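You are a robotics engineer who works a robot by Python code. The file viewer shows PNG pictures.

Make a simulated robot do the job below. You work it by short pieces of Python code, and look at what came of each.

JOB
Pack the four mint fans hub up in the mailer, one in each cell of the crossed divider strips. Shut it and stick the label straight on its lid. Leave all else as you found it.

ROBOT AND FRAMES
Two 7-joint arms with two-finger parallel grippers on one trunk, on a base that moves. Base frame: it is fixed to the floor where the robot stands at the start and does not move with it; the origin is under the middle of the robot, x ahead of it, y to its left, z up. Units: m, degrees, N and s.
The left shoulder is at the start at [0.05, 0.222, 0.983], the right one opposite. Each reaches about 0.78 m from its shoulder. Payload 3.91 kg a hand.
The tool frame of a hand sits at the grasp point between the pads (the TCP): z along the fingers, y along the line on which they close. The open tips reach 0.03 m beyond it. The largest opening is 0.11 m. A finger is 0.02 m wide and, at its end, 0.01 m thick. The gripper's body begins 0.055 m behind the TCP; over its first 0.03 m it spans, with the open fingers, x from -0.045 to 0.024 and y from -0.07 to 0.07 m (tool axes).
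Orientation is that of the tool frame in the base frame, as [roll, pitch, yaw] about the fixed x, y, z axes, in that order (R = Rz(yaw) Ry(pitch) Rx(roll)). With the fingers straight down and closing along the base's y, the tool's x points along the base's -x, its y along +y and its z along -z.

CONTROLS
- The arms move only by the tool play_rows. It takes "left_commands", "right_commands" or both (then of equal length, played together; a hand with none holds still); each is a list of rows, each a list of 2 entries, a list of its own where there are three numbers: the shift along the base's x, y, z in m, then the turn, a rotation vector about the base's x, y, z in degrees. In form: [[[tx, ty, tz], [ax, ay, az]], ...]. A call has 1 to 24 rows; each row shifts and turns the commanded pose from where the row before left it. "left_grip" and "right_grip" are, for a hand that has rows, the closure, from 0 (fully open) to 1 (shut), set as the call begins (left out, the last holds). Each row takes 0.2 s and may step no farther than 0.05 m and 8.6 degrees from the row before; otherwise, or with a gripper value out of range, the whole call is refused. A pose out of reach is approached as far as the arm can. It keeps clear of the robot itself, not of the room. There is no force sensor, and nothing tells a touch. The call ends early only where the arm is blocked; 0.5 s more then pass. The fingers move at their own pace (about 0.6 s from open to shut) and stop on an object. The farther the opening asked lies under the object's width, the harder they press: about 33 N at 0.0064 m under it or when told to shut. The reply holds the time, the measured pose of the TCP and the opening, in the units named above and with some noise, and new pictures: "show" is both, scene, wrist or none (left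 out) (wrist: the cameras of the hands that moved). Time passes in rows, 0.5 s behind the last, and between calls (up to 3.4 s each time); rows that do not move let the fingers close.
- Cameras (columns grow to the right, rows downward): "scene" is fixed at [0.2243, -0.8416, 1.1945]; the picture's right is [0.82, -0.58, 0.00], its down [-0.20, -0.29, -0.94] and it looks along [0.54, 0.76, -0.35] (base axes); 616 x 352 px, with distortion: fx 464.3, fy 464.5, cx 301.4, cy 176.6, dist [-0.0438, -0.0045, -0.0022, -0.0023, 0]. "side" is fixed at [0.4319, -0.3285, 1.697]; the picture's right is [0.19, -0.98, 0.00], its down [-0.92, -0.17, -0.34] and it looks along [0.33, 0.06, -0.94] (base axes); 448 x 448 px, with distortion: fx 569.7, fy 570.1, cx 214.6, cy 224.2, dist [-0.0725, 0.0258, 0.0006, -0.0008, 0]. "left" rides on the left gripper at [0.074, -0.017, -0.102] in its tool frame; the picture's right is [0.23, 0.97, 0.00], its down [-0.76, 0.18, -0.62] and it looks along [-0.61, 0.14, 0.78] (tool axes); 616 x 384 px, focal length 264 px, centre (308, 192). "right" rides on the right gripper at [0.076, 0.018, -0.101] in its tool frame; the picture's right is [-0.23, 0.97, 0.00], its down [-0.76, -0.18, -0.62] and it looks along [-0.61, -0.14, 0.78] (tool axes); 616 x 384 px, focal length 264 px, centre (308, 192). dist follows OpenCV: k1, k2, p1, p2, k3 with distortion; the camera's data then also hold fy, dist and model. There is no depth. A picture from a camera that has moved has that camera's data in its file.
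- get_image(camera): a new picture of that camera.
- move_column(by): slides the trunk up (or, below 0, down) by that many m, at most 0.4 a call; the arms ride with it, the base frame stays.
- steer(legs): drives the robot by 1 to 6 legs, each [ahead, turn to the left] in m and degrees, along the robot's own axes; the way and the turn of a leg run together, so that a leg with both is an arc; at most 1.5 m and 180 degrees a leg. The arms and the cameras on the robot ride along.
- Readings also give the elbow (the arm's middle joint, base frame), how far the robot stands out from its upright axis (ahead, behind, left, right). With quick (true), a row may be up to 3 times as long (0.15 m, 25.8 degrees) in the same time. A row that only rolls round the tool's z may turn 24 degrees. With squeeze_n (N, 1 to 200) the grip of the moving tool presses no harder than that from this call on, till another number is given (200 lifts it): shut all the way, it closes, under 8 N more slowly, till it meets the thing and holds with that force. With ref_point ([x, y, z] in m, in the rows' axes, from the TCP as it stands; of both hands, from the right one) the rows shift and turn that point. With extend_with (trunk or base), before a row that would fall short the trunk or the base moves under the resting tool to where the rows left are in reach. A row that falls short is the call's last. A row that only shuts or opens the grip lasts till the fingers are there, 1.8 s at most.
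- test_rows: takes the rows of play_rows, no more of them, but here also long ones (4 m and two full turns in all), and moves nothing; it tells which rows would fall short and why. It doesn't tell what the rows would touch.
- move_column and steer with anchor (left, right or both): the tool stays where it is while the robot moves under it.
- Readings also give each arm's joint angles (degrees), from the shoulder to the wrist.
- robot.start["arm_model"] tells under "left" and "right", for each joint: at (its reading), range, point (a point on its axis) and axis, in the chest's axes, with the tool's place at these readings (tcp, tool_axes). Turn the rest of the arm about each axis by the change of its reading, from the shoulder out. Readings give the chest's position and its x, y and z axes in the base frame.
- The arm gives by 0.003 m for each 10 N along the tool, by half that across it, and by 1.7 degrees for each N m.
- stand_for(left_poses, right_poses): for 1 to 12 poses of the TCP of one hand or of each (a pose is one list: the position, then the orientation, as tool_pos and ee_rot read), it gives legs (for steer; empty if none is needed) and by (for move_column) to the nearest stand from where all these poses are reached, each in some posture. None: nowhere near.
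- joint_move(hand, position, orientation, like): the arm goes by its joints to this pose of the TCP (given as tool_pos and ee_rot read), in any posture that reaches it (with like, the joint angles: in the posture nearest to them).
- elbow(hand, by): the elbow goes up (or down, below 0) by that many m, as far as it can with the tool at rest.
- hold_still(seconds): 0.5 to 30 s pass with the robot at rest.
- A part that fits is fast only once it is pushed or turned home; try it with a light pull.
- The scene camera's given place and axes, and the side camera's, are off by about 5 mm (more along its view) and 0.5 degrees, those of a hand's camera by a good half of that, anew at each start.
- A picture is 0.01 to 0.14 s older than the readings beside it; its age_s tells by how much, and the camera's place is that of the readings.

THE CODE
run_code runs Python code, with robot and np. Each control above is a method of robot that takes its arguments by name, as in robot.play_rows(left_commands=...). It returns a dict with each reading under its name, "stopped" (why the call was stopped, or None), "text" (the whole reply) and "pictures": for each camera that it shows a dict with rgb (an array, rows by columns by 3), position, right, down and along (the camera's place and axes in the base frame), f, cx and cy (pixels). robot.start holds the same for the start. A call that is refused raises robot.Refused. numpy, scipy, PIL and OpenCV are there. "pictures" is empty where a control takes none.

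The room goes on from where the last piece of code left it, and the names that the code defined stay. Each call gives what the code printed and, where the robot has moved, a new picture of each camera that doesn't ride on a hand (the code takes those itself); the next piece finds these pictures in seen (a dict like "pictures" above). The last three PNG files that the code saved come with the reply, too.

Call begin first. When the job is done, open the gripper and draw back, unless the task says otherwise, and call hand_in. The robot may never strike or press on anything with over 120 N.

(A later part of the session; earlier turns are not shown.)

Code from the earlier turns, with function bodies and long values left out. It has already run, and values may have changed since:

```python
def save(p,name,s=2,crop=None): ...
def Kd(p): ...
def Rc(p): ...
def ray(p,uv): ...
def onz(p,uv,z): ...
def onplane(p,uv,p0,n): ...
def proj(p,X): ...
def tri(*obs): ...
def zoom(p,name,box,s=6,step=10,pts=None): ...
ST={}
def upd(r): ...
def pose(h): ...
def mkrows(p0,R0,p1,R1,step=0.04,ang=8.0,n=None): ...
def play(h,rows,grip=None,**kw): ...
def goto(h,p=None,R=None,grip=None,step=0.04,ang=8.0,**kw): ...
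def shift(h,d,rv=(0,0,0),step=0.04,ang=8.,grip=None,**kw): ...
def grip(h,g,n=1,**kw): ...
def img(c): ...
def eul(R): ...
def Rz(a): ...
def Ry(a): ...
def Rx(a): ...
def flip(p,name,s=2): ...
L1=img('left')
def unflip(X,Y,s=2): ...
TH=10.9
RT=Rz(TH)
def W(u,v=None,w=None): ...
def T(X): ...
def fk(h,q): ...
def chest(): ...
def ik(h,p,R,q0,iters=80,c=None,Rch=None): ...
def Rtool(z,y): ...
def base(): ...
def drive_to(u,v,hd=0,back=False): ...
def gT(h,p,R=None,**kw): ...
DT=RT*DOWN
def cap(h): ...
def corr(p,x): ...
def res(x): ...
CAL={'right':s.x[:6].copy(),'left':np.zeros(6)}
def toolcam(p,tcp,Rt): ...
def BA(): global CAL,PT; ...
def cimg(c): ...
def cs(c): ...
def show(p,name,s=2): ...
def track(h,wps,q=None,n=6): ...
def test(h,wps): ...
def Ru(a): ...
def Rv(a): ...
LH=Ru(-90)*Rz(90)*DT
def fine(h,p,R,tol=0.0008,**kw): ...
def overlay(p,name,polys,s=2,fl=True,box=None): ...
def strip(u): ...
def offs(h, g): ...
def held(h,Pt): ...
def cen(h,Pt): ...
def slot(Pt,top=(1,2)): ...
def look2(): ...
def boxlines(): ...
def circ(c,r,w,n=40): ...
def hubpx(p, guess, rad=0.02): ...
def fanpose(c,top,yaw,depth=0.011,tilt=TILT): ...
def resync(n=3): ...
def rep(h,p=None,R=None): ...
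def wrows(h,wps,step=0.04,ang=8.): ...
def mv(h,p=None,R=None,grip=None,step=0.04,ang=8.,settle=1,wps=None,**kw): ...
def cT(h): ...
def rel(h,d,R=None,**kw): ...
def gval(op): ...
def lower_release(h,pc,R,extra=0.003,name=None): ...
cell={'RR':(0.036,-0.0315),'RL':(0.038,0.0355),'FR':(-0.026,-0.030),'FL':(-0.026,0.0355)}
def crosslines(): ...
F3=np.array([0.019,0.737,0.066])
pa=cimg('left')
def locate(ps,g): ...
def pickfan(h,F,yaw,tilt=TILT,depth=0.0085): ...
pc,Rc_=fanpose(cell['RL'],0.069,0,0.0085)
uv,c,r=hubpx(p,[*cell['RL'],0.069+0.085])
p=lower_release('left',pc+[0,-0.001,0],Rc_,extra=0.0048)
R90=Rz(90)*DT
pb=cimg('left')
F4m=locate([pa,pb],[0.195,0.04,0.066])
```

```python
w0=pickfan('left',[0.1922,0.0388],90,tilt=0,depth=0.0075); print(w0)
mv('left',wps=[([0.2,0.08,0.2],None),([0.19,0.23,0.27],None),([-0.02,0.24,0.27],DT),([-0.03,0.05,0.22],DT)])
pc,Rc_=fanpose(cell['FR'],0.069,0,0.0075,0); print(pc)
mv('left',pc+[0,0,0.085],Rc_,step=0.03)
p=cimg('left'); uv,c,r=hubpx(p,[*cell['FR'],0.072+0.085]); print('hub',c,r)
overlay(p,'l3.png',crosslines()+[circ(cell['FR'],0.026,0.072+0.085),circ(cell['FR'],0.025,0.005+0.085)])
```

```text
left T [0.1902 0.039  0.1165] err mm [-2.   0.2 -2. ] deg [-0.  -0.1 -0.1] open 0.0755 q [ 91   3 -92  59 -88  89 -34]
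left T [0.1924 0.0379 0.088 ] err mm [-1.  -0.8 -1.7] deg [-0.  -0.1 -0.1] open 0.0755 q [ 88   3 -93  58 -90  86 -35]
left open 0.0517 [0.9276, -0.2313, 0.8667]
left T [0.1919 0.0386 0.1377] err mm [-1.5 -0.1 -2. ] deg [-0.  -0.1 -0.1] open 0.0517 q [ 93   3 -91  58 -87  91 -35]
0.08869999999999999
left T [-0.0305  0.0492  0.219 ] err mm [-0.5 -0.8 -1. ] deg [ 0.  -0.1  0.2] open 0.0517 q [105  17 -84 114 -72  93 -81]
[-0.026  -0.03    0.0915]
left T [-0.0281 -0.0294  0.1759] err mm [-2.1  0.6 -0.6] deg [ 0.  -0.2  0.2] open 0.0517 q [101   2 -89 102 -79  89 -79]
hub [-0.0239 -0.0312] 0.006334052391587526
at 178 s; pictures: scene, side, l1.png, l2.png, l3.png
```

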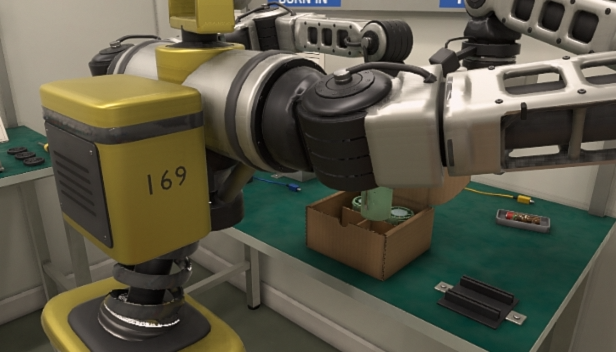

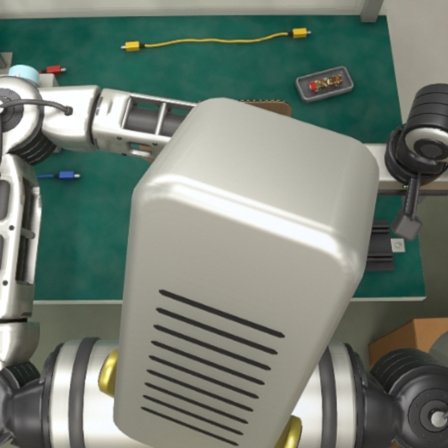

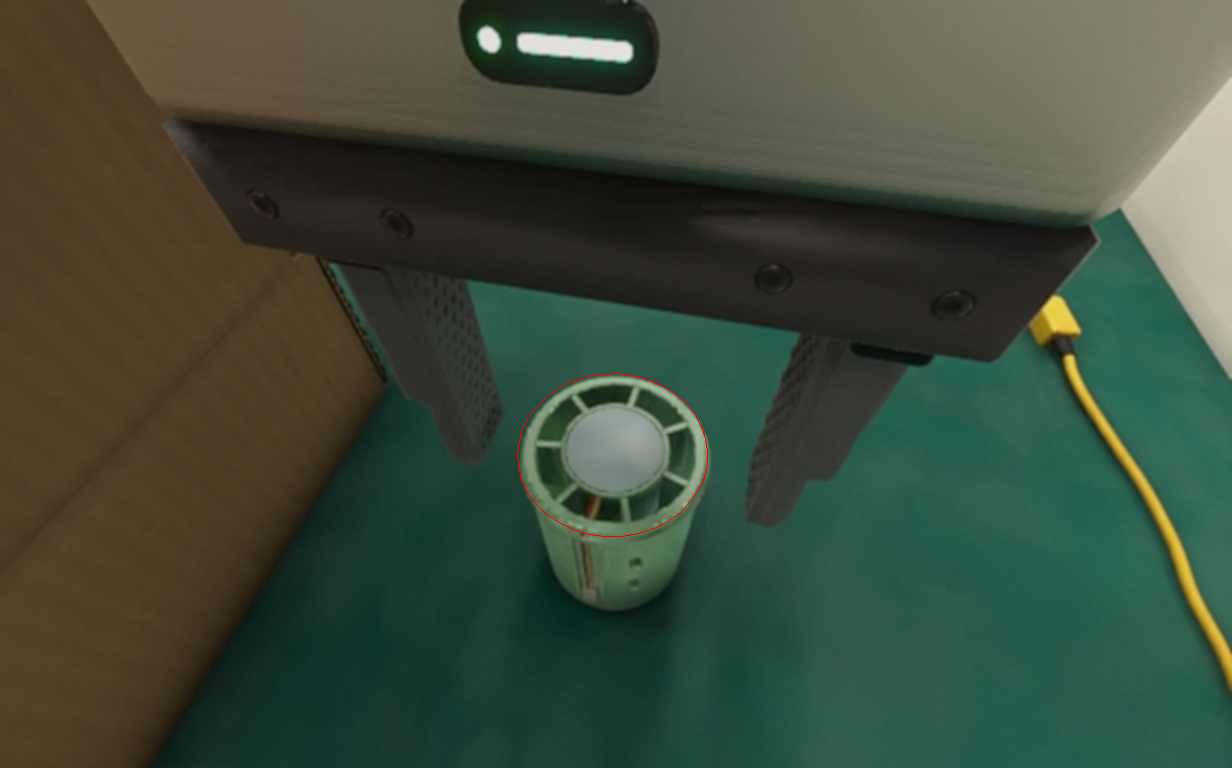

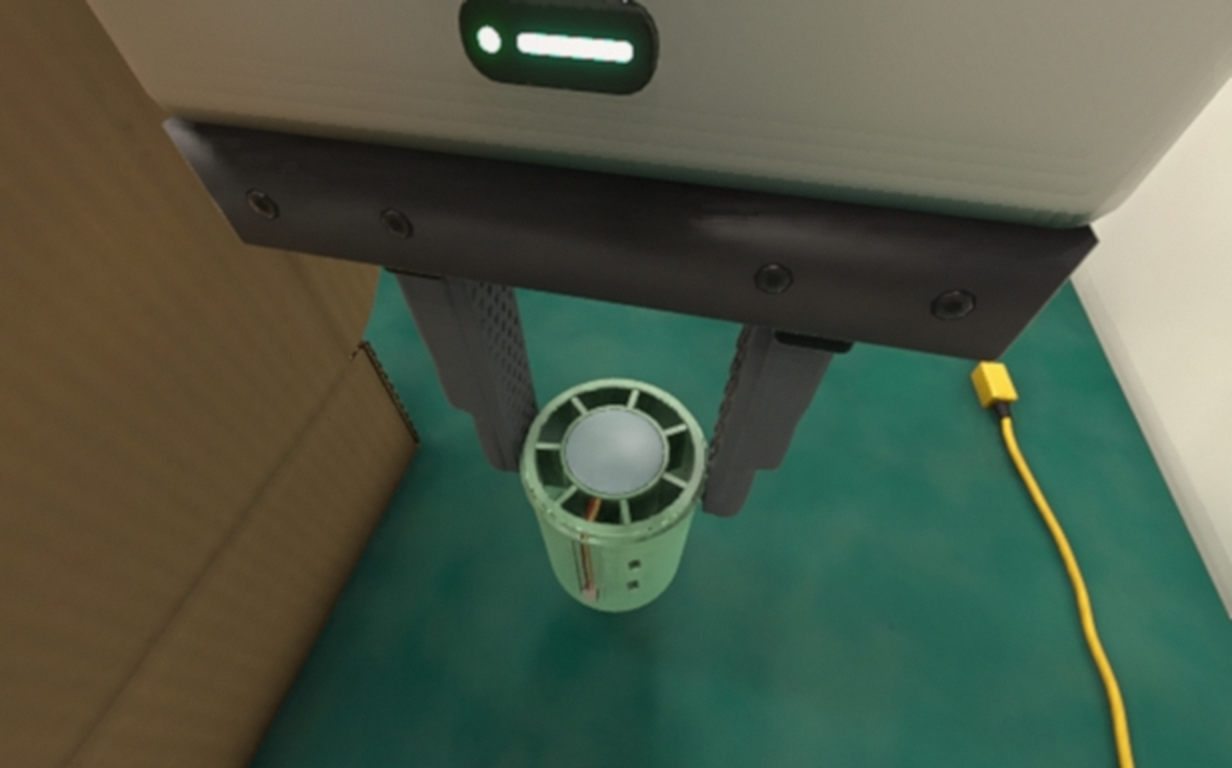

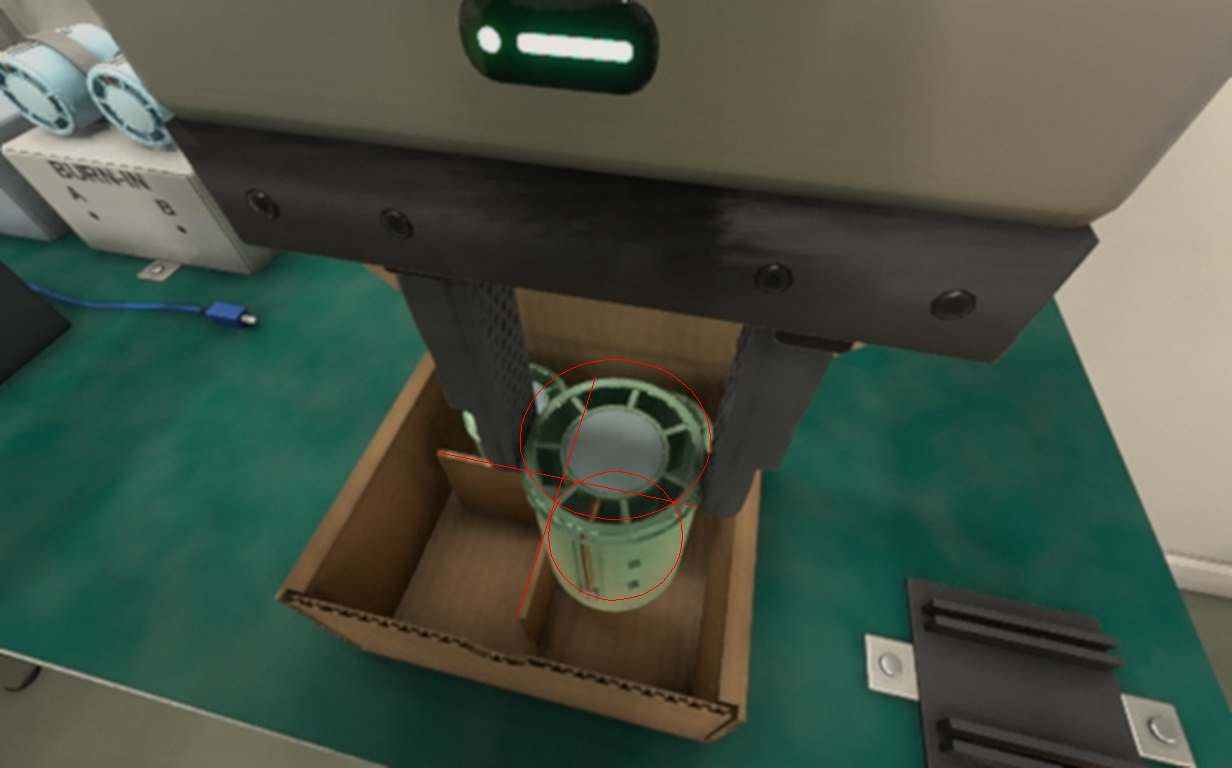

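```python
p=lower_release('left',pc+[0.0015,0,0],Rc_,extra=0.003)
p3,R3_=fanpose(F3,0.066,45,0.0085)
track('left',[([-0.04,0.3,0.22],DT),([-0.04,0.48,0.2],DT),(p3+[-0.02,-0.02,0.08],R3_),(p3,R3_)])
mv('left',wps=[([-0.05,0.1,0.22],DT),([-0.04,0.3,0.22],DT),([-0.05,0.465,0.16],DT)],grip=0)
pl1=cimg('left'); flip(pl1,'l2.png')
mv('left',p3+[-0.03,-0.03,0.09],R3_)
pb=cimg('left'); flip(pb,'l3.png')
```

```text
left T [-0.0249 -0.0308  0.1201] err mm [-0.4 -0.8 -1.4] deg [ 0.  -0.1  0.2] open 0.0517 q [ 96   1 -95 103 -85  84 -79]
left T [-0.0239 -0.029   0.0951] err mm [0.4 0.5 0.6] deg [ 0.  -0.1  0.2] open 0.0517 q [ 94   1 -98 103 -88  82 -79]
left open 0.0575 [0.7298, -0.3375, 0.8728]
left T [-0.0254 -0.0287  0.1241] err mm [-1.2  0.8 -0.4] deg [ 0.  -0.1  0.2] open 0.0575 q [ 96   2 -94 103 -85  85 -79]
left T [-0.0662 -0.0311  0.1748] err mm [-2.  -1.6  0.3] deg [ 0.  -0.1  0.2] open 0.0575 q [103   1 -88 108 -78  88 -72]
left [-0.04  0.3   0.22] [ 104.   71.  -80.  133.  -70.  104. -115.] err 0.0001 elbow [-0.18  0.54  0.34]
left [-0.04  0.48  0.2 ] [ 101.   97.  -82.  118.  -82.  107. -158.] err 0.0 elbow [-0.3   0.57  0.3 ]
left [-0.0054  0.7126  0.1668] [  97.   95.  -87.   75.  -98.   89. -156.] err 0.0 elbow [-0.29  0.57  0.3 ]
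left [0.0146 0.7326 0.0868] [  90.   90.  -97.   65.  -91.   73. -159.] err 0.0 elbow [-0.27  0.57  0.3 ]
left T [-0.0505  0.4629  0.1582] err mm [-0.5 -2.1 -1.8] deg [-0.   0.2  0.2] open 0.1099 q [  90  100  -80  124  -85   98 -155]
left T [-0.0157  0.7005  0.1753] err mm [-0.3 -2.1 -1.5] deg [-0.1  0.  -0.2] open 0.1099 q [  86   98  -76   80  -97   90 -154]
at 190 s; pictures: scene, side, l1.png, l2.png, l3.png
```

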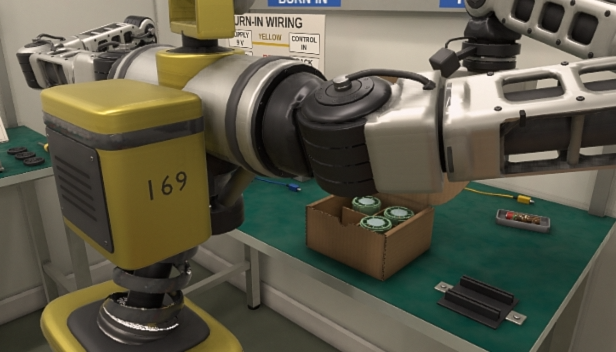

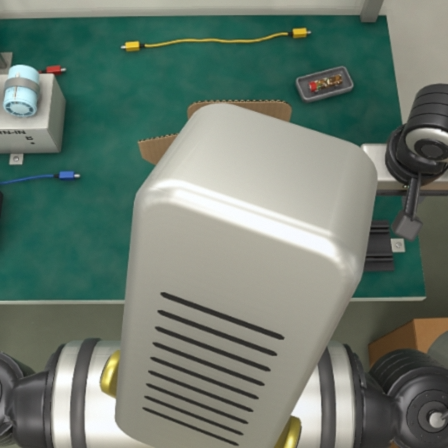

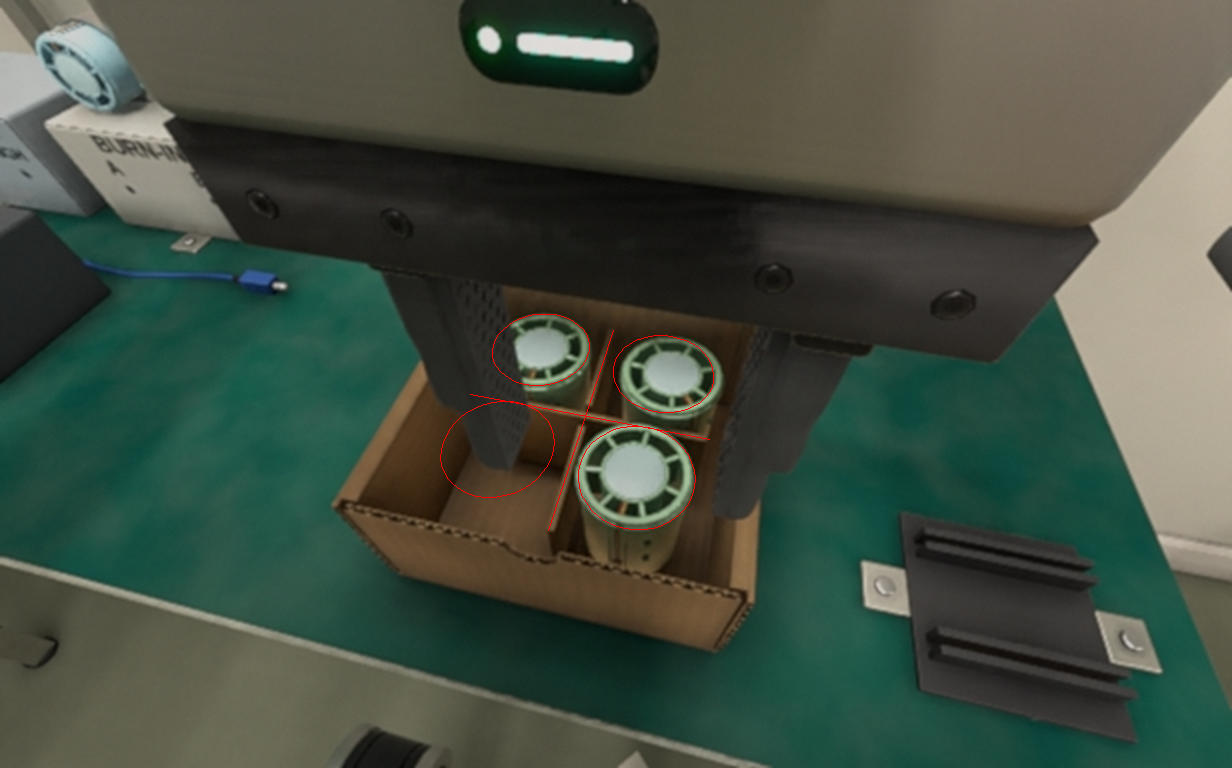

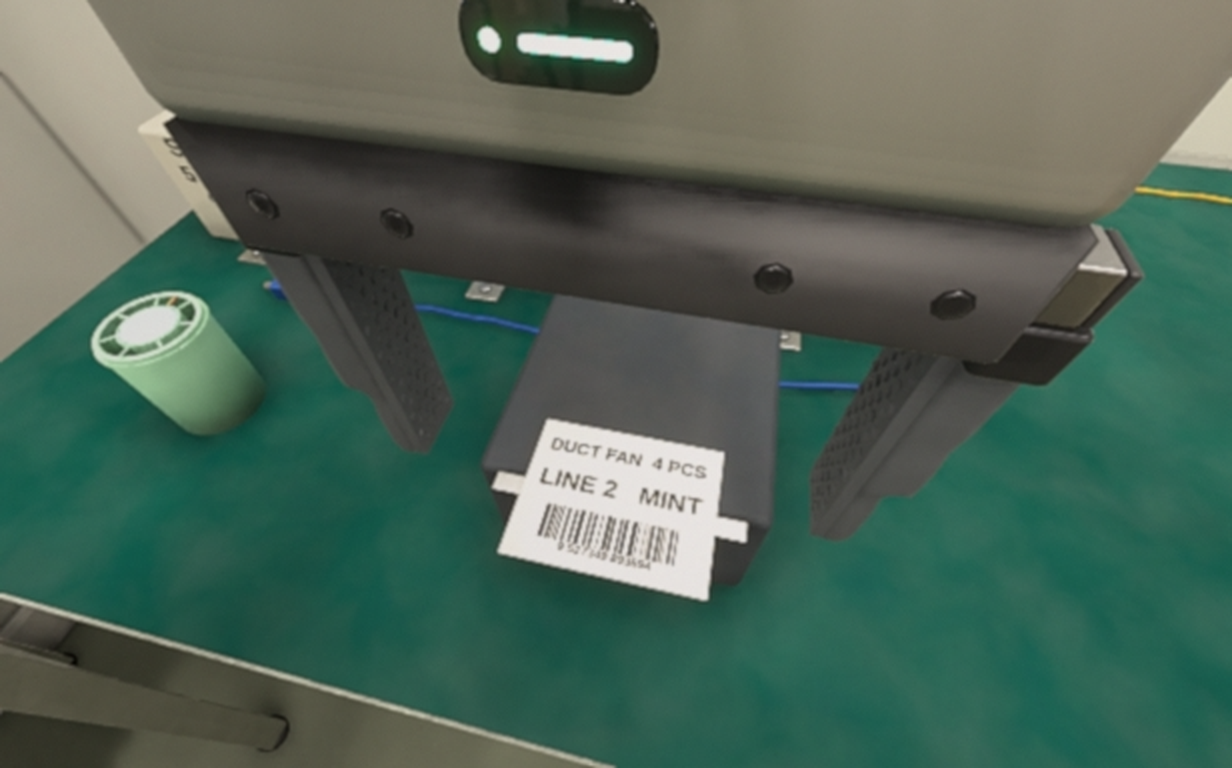

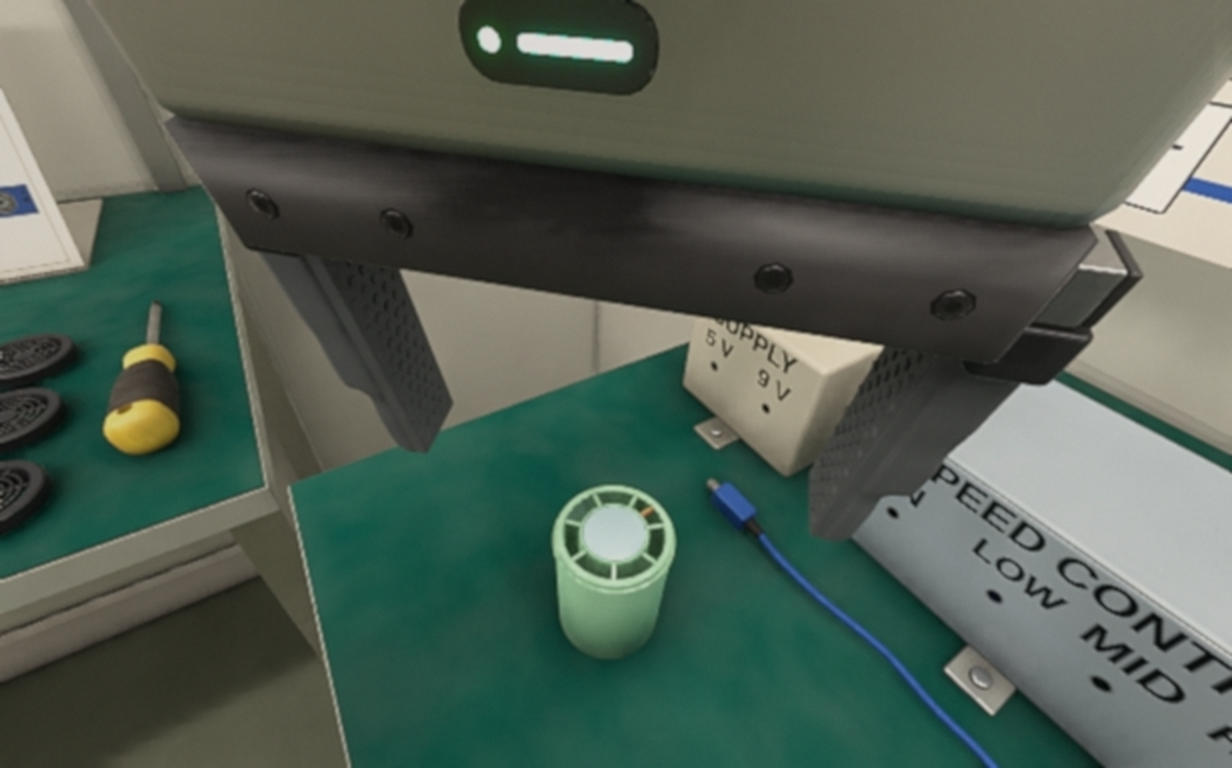

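```python
F3m=locate([pl1,pb,corr(L1,CAL['left'])],[0.019,0.735,0.069])
uv,c,r=hubpx(pb,[F3m[0],F3m[1],0.0685]); print(c)
w0=pickfan('left',c,45); print(w0)
```

```text
[541.4341 220.93  ] [0.0083 0.7264] 0.0136
[308.1258 117.2702] [0.0097 0.7278] 0.0129
[429.3753  93.5723] [0.0116 0.7282] 0.0128
tri [0.0101 0.7281 0.0686] [0.0012 0.0003 0.0015]
[0.0099 0.7281]
left T [0.0043 0.7223 0.1143] err mm [-1.2 -1.4 -2.5] deg [ 0.1 -0.  -0.2] open 0.0749 q [  81   94  -82   71  -94   78 -157]
left T [0.0068 0.7217 0.0866] err mm [ 0.7 -2.9 -1.8] deg [-0.1  0.1 -0.2] open 0.0749 q [  78   93  -84   70  -92   73 -157]
left open 0.0516 [0.6177, 0.4053, 0.8648]
left T [0.0067 0.7229 0.1354] err mm [ 0.5 -1.6 -3. ] deg [-0.   0.1 -0.2] open 0.0516 q [  81   93  -78   70  -95   82 -157]
0.08679999999999997
at 196 s; pictures: scene, side, l1.png, l2.png
```

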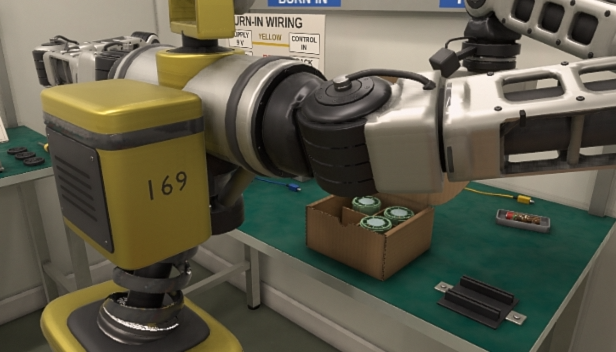

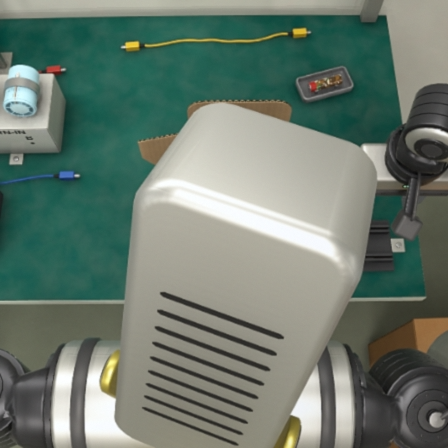

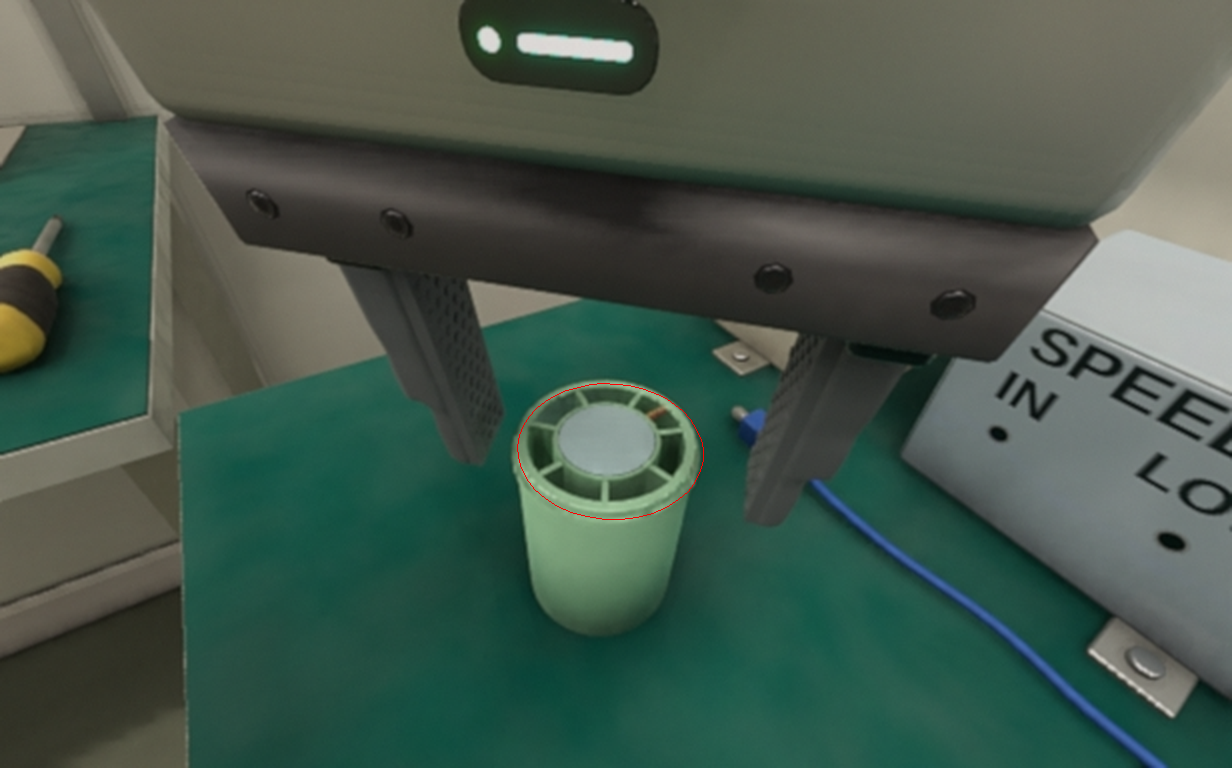

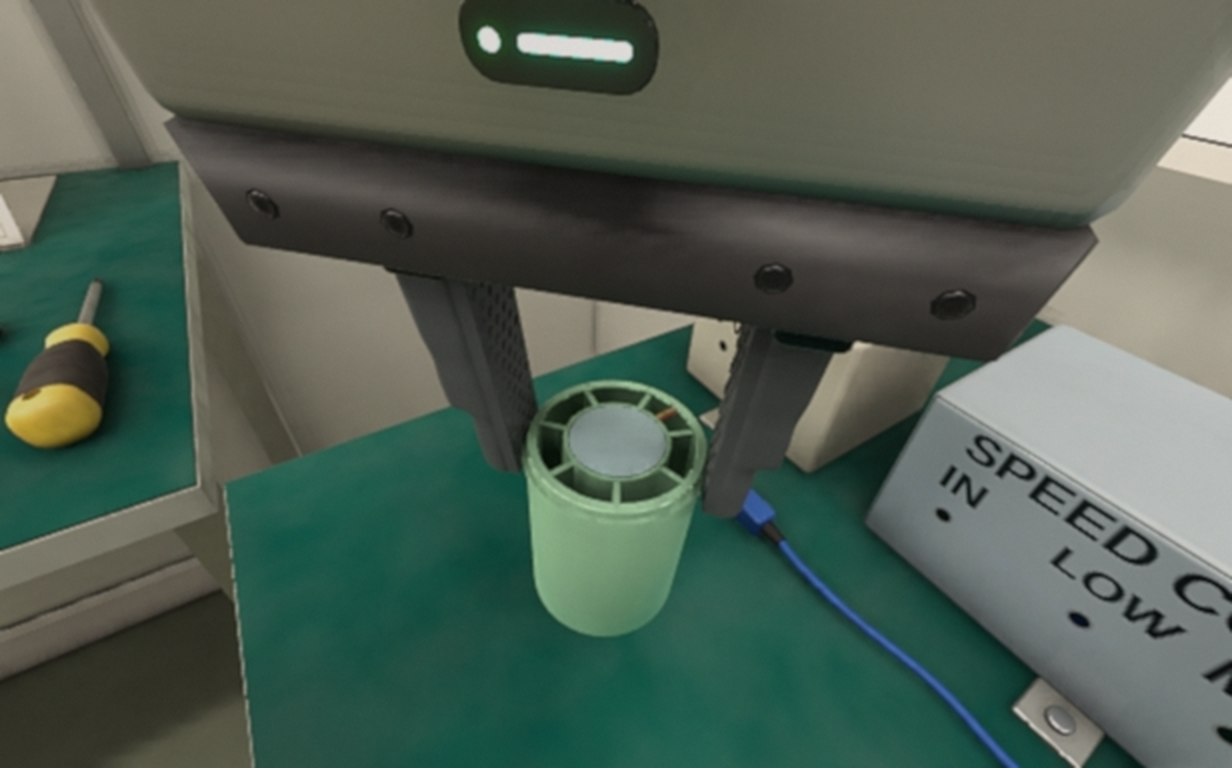

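```python
cell['FL']=(-0.0245,0.0335)
pc,Rc_=fanpose(cell['FL'],0.069,45,0.0085); print(pc)
mv('left',wps=[([0.0,0.70,0.23],None),([-0.01,0.45,0.23],None),([-0.02,0.25,0.22],None),([-0.03,0.1,0.2],None)])
mv('left',pc+[0,0,0.085],Rc_,step=0.03)
p=cimg('left')
overlay(p,'l3.png',crosslines()+[circ(cell['FL'],0.026,0.070+0.085),circ(cell['FL'],0.025,0.004+0.085)])
```

```text
[-0.0289  0.0291  0.0898]
left T [-0.031   0.1002  0.1974] err mm [-1.   0.2 -2.6] deg [-0.1  0.1 -0.1] open 0.0516 q [108  21 -89 124 -79  97 -33]
left T [-0.0294  0.0292  0.1731] err mm [-0.5  0.2 -1.7] deg [-0.1  0.1 -0.2] open 0.0516 q [105   7 -91 113 -82  95 -29]
at 201 s; pictures: scene, side, l3.png
```

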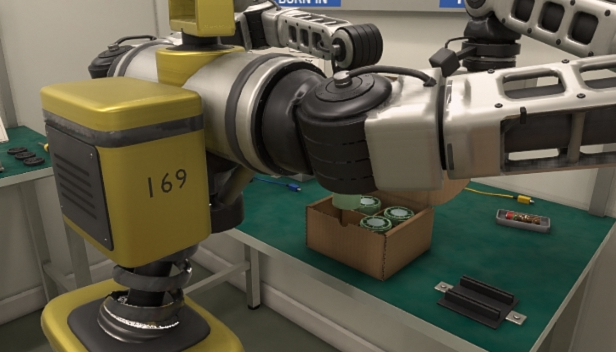

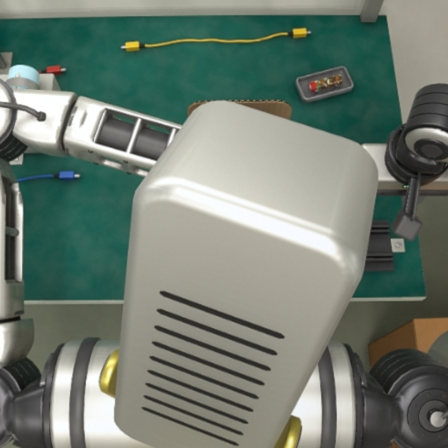

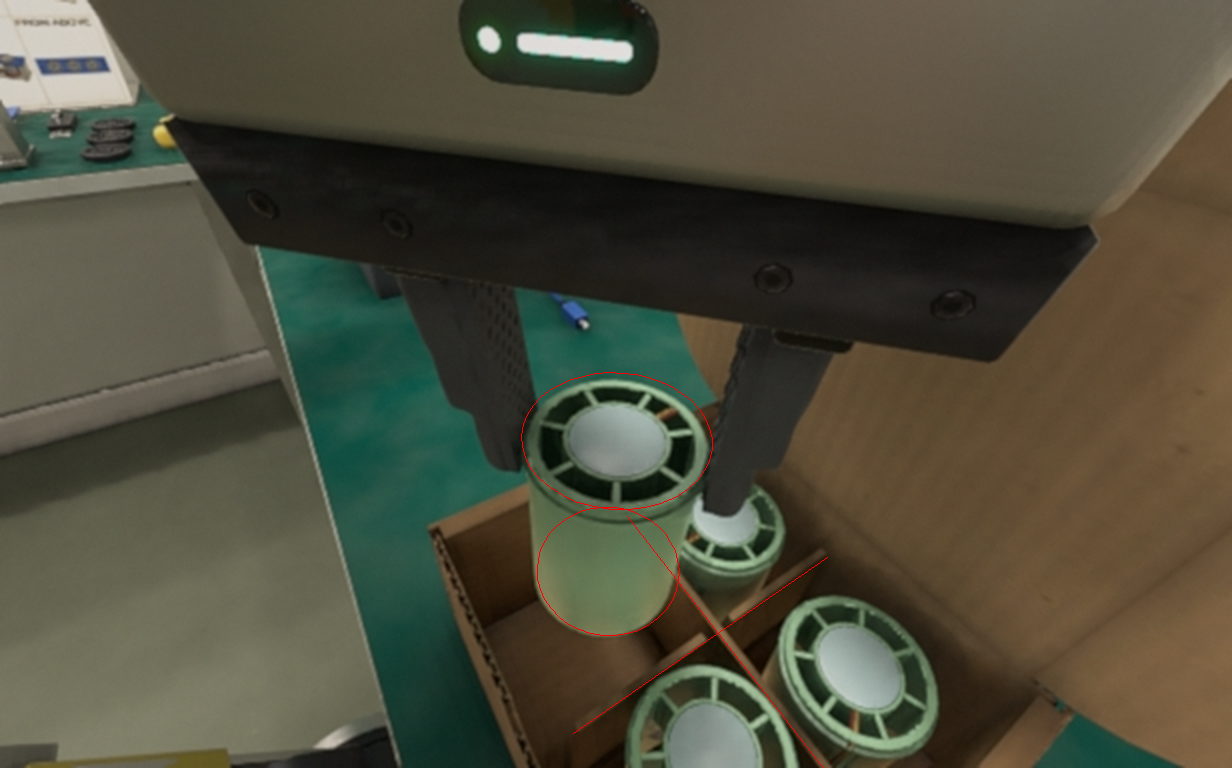

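```python
p=lower_release('left',pc+[-0.0015,0.0005,0],Rc_,extra=0.005)
mv('left',[-0.07,0.0,0.19],Rv(-8)*DT,grip=0)
pfull=cimg('left'); overlay(pfull,'l2.png',boxlines()[:3])
for k,c in cell.items(): print(k,hubpx(pfull,[*c,0.071])[1:])
```

```text
left T [-0.031   0.0297  0.1189] err mm [-0.6  0.2 -0.9] deg [-0.1  0.1 -0.2] open 0.0516 q [100   6 -98 114 -89  91 -27]
left T [-0.0307  0.0292  0.0942] err mm [-0.7 -0.3 -0.6] deg [-0.1  0.1 -0.2] open 0.0516 q [  97    5 -101  114  -93   89  -27]
left open 0.0575 [0.7121, -0.2818, 0.8719]
left T [-0.0317  0.029   0.1237] err mm [-1.7 -0.5 -1.1] deg [-0.1  0.1 -0.2] open 0.0575 q [100   6 -97 114 -89  91 -27]
left T [-0.0706  0.0288  0.1719] err mm [-0.6 -0.7 -2.9] deg [ 0.  -0.  -0.2] open 0.0575 q [106   5 -90 119 -80  95 -21]
left T [-0.0719 -0.0012  0.1878] err mm [-1.9 -1.2 -2.2] deg [-0.  -0.1 -0.2] open 0.1101 q [103   4 -84 118 -83  93 -66]
RR (array([ 0.032 , -0.0359]), np.float64(0.010550825276239658))
RL (array([0.0345, 0.0347]), np.float64(0.011288420458203368))
FR (array([-0.0247, -0.0289]), np.float64(0.012949824900116508))
FL (array([-0.0269,  0.0346]), np.float64(0.012887176353640981))
at 208 s; pictures: scene, side, l1.png, l2.png
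```

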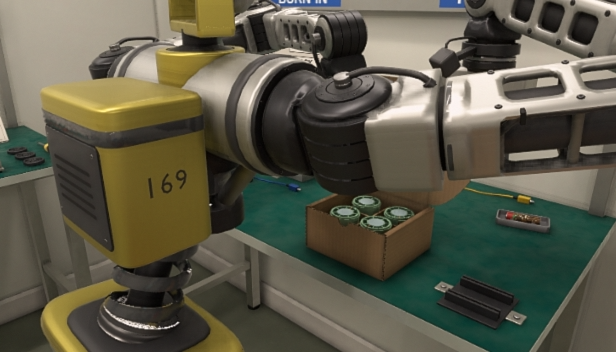

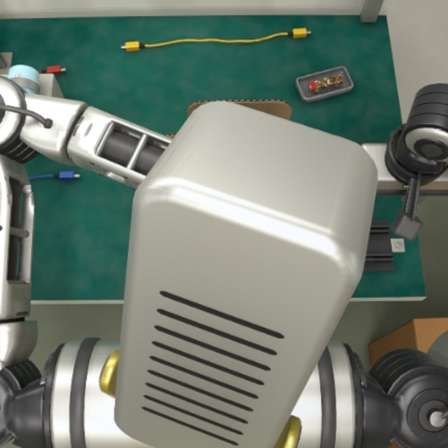

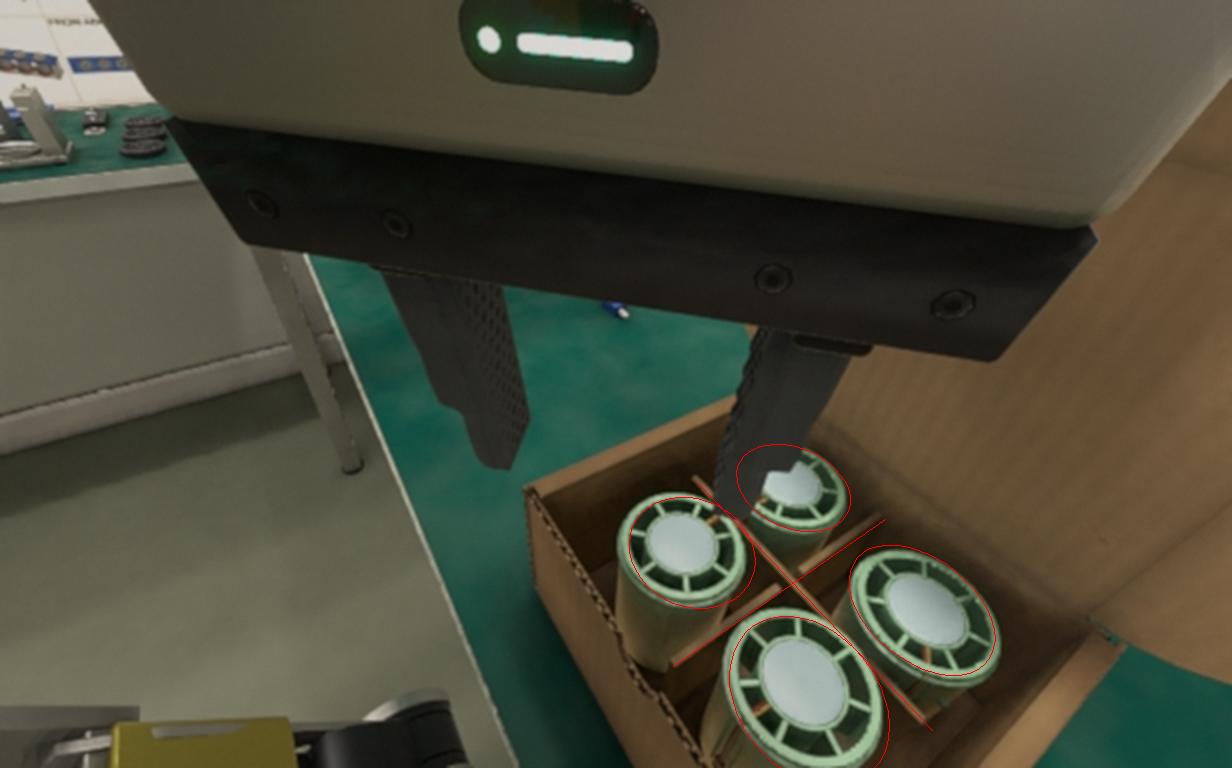

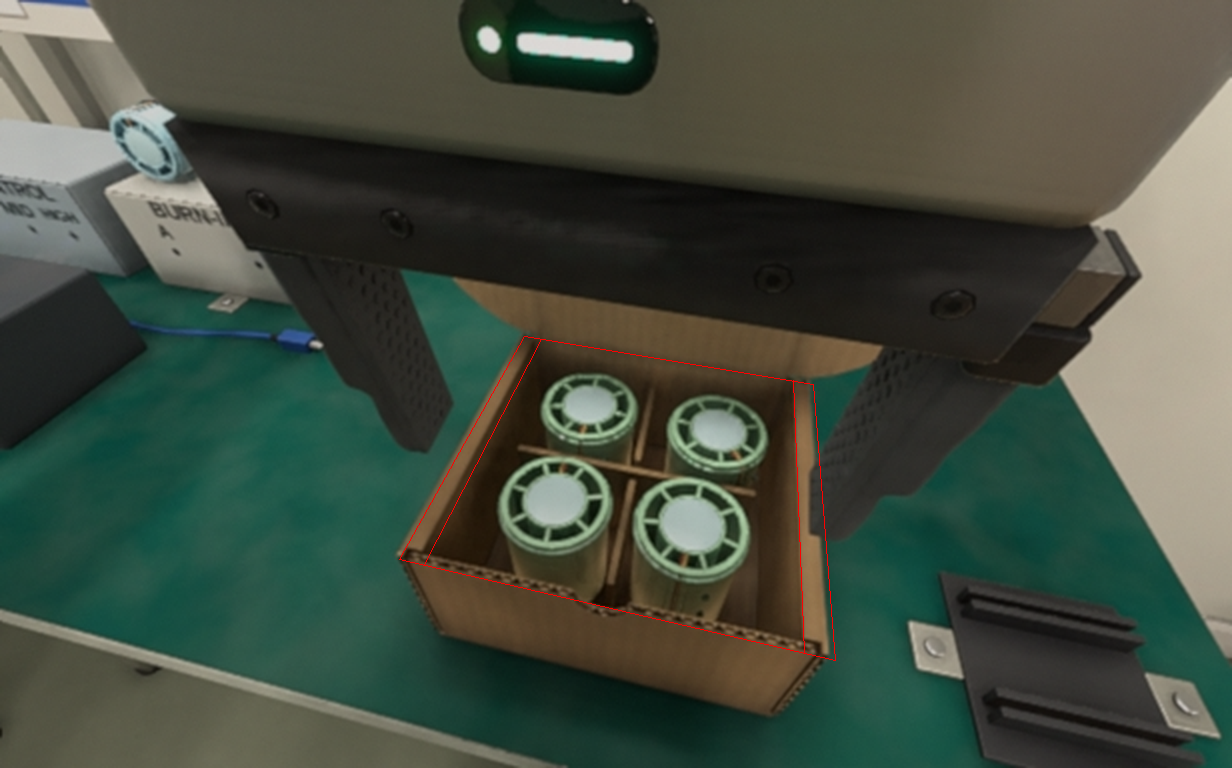

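```python
mv('left',wps=[([-0.07,0.1,0.24],DT),([-0.04,0.28,0.24],DT)])
r=upd(robot.steer(legs=[[-0.10,0],[0,35],[-0.075,0],[0,-34.8]])); c,h=base(); print(T(c),h-TH); resync(2)
print(cT('left'),cT('right'))
```

```text
left T [-0.0405  0.2794  0.2377] err mm [-0.5 -0.6 -2.3] deg [-0.1 -0.1 -0.3] open 0.1101 q [  99   66  -71  132  -68  107 -109]
[-0.5002  0.0052  0.3064] -0.5597946277161583
[-0.2022  0.234   0.2386] [-0.1959 -0.2318  0.2405]
at 216 s; pictures: scene, side
```

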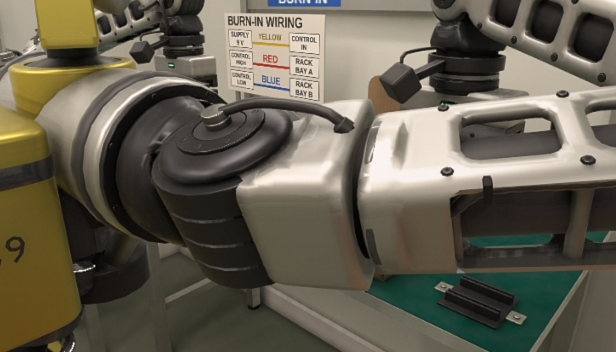

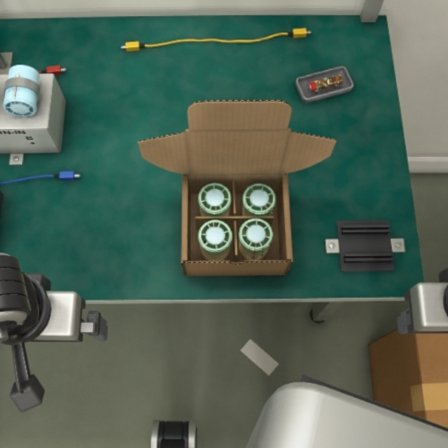

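```python
V=np.array([0,1.,0])
BX={'H':np.array([0.073,0,0.082]),'Ls':0.140,'Lf':0.072,'ve':0.0705}
def lid(phi):
    f=np.radians(phi); return np.array([-np.cos(f),0,np.sin(f)]),np.array([-np.sin(f),0,-np.cos(f)])
def flapf(phi,g):
    d,m=lid(phi); g=np.radians(g); return BX['H']+d*BX['Ls'],d*np.cos(g)+m*np.sin(g),-d*np.sin(g)+m*np.cos(g)
def earf(phi,al,s):
    d,m=lid(phi); a=np.radians(al); return BX['H']+s*BX['ve']*V,d,s*V*np.cos(a)+m*np.sin(a),-s*V*np.sin(a)+m*np.cos(a)
EAR=[(0.001,0),(0.004,0.018),(0.015,0.036),(0.036,0.056),(0.063,0.072),(0.109,0.072),(0.136,0)]
def model(phi,g,aL,aR,off=(0,0,0)):
    d,m=lid(phi); H=BX['H']; c,a,n=flapf(phi,g); ve=BX['ve']; Lf=BX['Lf']
    P=[[H+ve*V,c+ve*V,c-ve*V,H-ve*V,H+ve*V],[c+0.068*V,c+0.068*V+a*(Lf-0.015),c+0.064*V+a*(Lf-0.004),c+0.053*V+a*Lf,c-0.053*V+a*Lf,c-0.064*V+a*(Lf-0.004),c-0.068*V+a*(Lf-0.015),c-0.068*V]]
    for s,al in((1,aL),(-1,aR)):
        o,d,e,_=earf(phi,al,s); P.append([o+d*x+e*y for x,y in EAR])
    P+=boxlines()[:1]
    return [[np.array(x)+off for x in p] for p in P]
def flappinch(phi,g,dist=0.05,v=-0.050,beta=45):
    c,a,n=flapf(phi,g); b=np.radians(beta); z=-a*np.cos(b)+V*np.sin(b)
    return c+a*dist+v*V-0.03*z,Rtool(z,n)
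pp,R=flappinch(90,0); print(pp,RT.inv().apply(R.as_matrix().T))
wr=[(pp+[-0.02,-0.08,0.06],R)]+[flappinch(90,g) for g in(0,30,60,90,120)]
track('right',wr); test('right',wr)
LOBS=Rz(15)*Ru(10)*LH
wl=[([-0.15,0.25,0.26],Rz(45)*DT),([-0.03,0.22,0.29],LOBS)]
track('left',wl)
mv('left',wps=wl)
p=cimg('left'); overlay(p,'l1.png',model(90,0,0,0),fl=False)
overlay(cimg('side'),'s1.png',model(90,0,0,0),s=4,fl=False,box=(120,80,360,300))
```

```text
[ 0.073  -0.0712  0.2932] [[-0.     -0.7071 -0.7071]
 [-1.      0.      0.    ]
 [ 0.      0.7071 -0.7071]]
right [ 0.053  -0.1512  0.3532] [100.  31. -67.  54. 121. -96. -57.] err 0.0001 elbow [-0.19 -0.36  0.36]
right [ 0.073  -0.0712  0.2932] [ 94.  23. -70.  54. 118. -85. -55.] err 0.0 elbow [-0.17 -0.32  0.33]
right [ 0.0374 -0.0712  0.2837] [ 88.  41. -70.  93. 102. -58. -54.] err 0.0 elbow [-0.22 -0.4   0.31]
right [ 0.0113 -0.0712  0.2576] [ 79.  52. -73. 115.  67. -33. -46.] err 0.0 elbow [-0.26 -0.44  0.27]
right [ 0.0018 -0.0712  0.222 ] [ 48.  51. -58. 119.  13. -17. -37.] err 0.0 elbow [-0.3  -0.44  0.18]
right [ 0.0113 -0.0712  0.1864] [ 22.  32. -34. 103. -15.  15. -54.] err 0.0 elbow [-0.34 -0.36  0.07]
every row is in reach
left [-0.15  0.25  0.26] [103.  62. -75. 119. -71. 110. -73.] err 0.0002 elbow [-0.29  0.48  0.35]
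left [-0.03  0.22  0.29] [ 75.  74. -69. 100. -22.  52. -72.] err 0.0001 elbow [-0.34  0.51  0.29]
left T [-0.0302  0.2222  0.2882] err mm [-0.2  2.2 -1.8] deg [ 0.1 -0.3 -0.1] open 0.1101 q [ 70  73 -64  99 -23  53 -72]
at 221 s; pictures: scene, side, l1.png, s1.png
```

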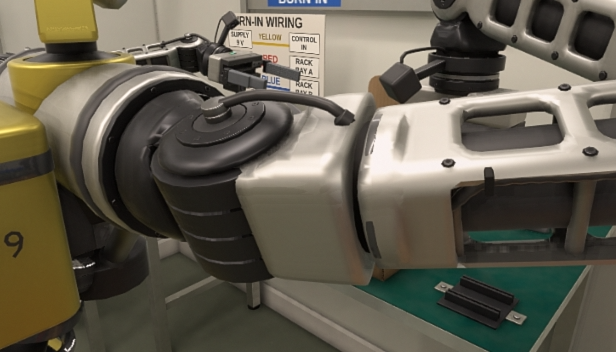

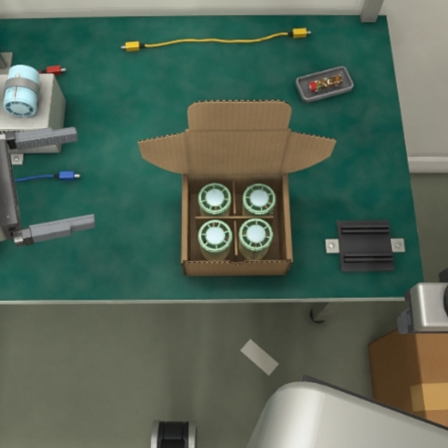

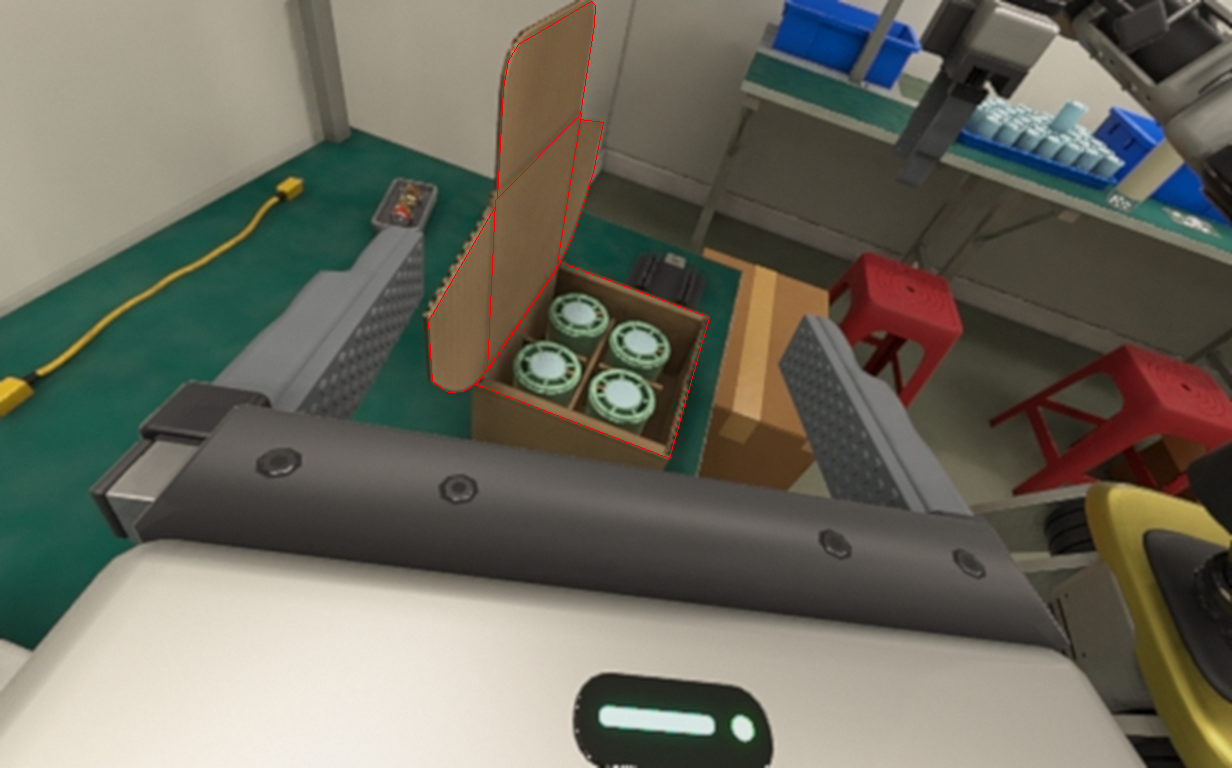

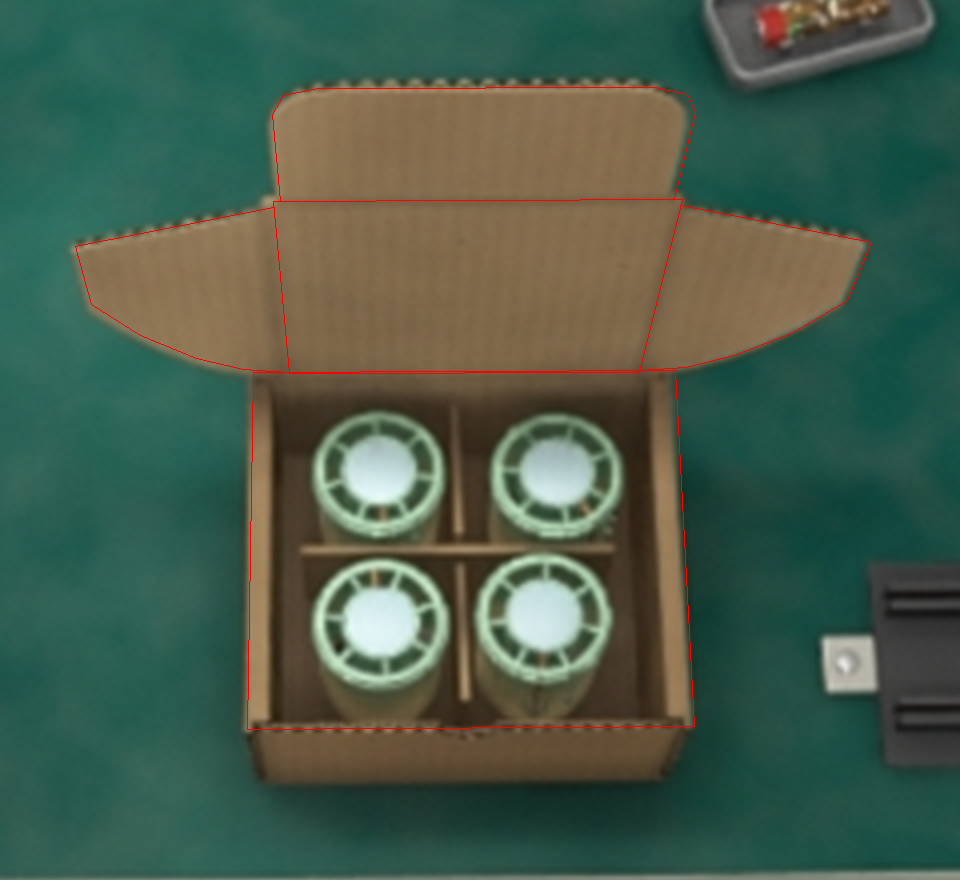

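```python
BX['H']=np.array([0.0742,0.001,0.082])
BETA=62
def fp(phi,g,**k): return flappinch(phi,g,dist=0.046,v=-0.040,beta=BETA,**k)
pp,R=fp(90,0); zt=RT.inv().apply(R.apply([0,0,1]))
wr=[([-0.08,-0.22,0.32],Rz(45)*DT),(pp-0.07*zt,R)]+[fp(90,g) for g in(0,30,60,90,120)]
track('right',wr); test('right',wr)
mv('right',wps=wr[:2],grip=gval(0.03))
e=T(pose('right')[0])-cT('right')
mv('right',pp-0.6*e,R,step=0.02)
def views3(state,names=('l1.png','r1.png','s1.png'),off=(0,0,0),flR=True,flL=False):
    M=model(*state,off=off)
    pL=cimg('left'); overlay(pL,names[0],M,fl=flL)
    pR=cimg('right'); overlay(pR,names[1],M,fl=flR)
    pS=cimg('side'); overlay(pS,names[2],M,s=4,fl=False,box=(120,80,360,310))
    return pL,pR,pS
_=views3((90,0,0,0))
```

```text
right [-0.08 -0.22  0.32] [ 111.   46.  -80.   96.  108. -113.    9.] err 0.0 elbow [-0.25 -0.42  0.39]
right [ 0.0742 -0.1273  0.3149] [ 87.  31. -59.  54. 127. -86. -63.] err 0.0001 elbow [-0.19 -0.36  0.31]
right [ 0.0742 -0.0655  0.2821] [ 83.  27. -61.  58. 125. -77. -61.] err 0.0002 elbow [-0.18 -0.34  0.29]
right [ 0.0442 -0.0655  0.274 ] [ 74.  39. -58.  86. 114. -56. -73.] err 0.0 elbow [-0.22 -0.4   0.26]
right [ 0.0222 -0.0655  0.252 ] [ 62.  46. -55. 102. 105. -36. -94.] err 0.0 elbow [-0.26 -0.42  0.22]
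right [ 0.0141 -0.0655  0.222 ] [  42.   42.  -43.  105.  110.  -25. -138.] err 0.0 elbow [-0.29 -0.41  0.15]
right [ 0.0222 -0.0655  0.192 ] [  16.   14.   -9.  100.   94.  -50. -169.] err 0.0885 elbow [-0.35 -0.29  0.04]
right hand would fall short: row 7 (row 7: joint 7 at its end (1 is at the shoulder); short by 0.008 m and 8.0 degrees; another posture of the arm reaches the last pose; with extend_with the robot looks for a place from which the rows are in reach)
right T [ 0.075  -0.1287  0.3153] err mm [ 0.8 -1.5  0.4] deg [ 0.2 -0.1  0.1] open 0.0298 q [ 89  32 -63  53 131 -85 -64]
right T [ 0.0729 -0.0656  0.281 ] err mm [-0.9 -1.  -0.9] deg [ 0.2 -0.1  0.1] open 0.0298 q [ 85  28 -66  59 129 -75 -62]
at 226 s; pictures: scene, side, l1.png, r1.png, s1.png
```

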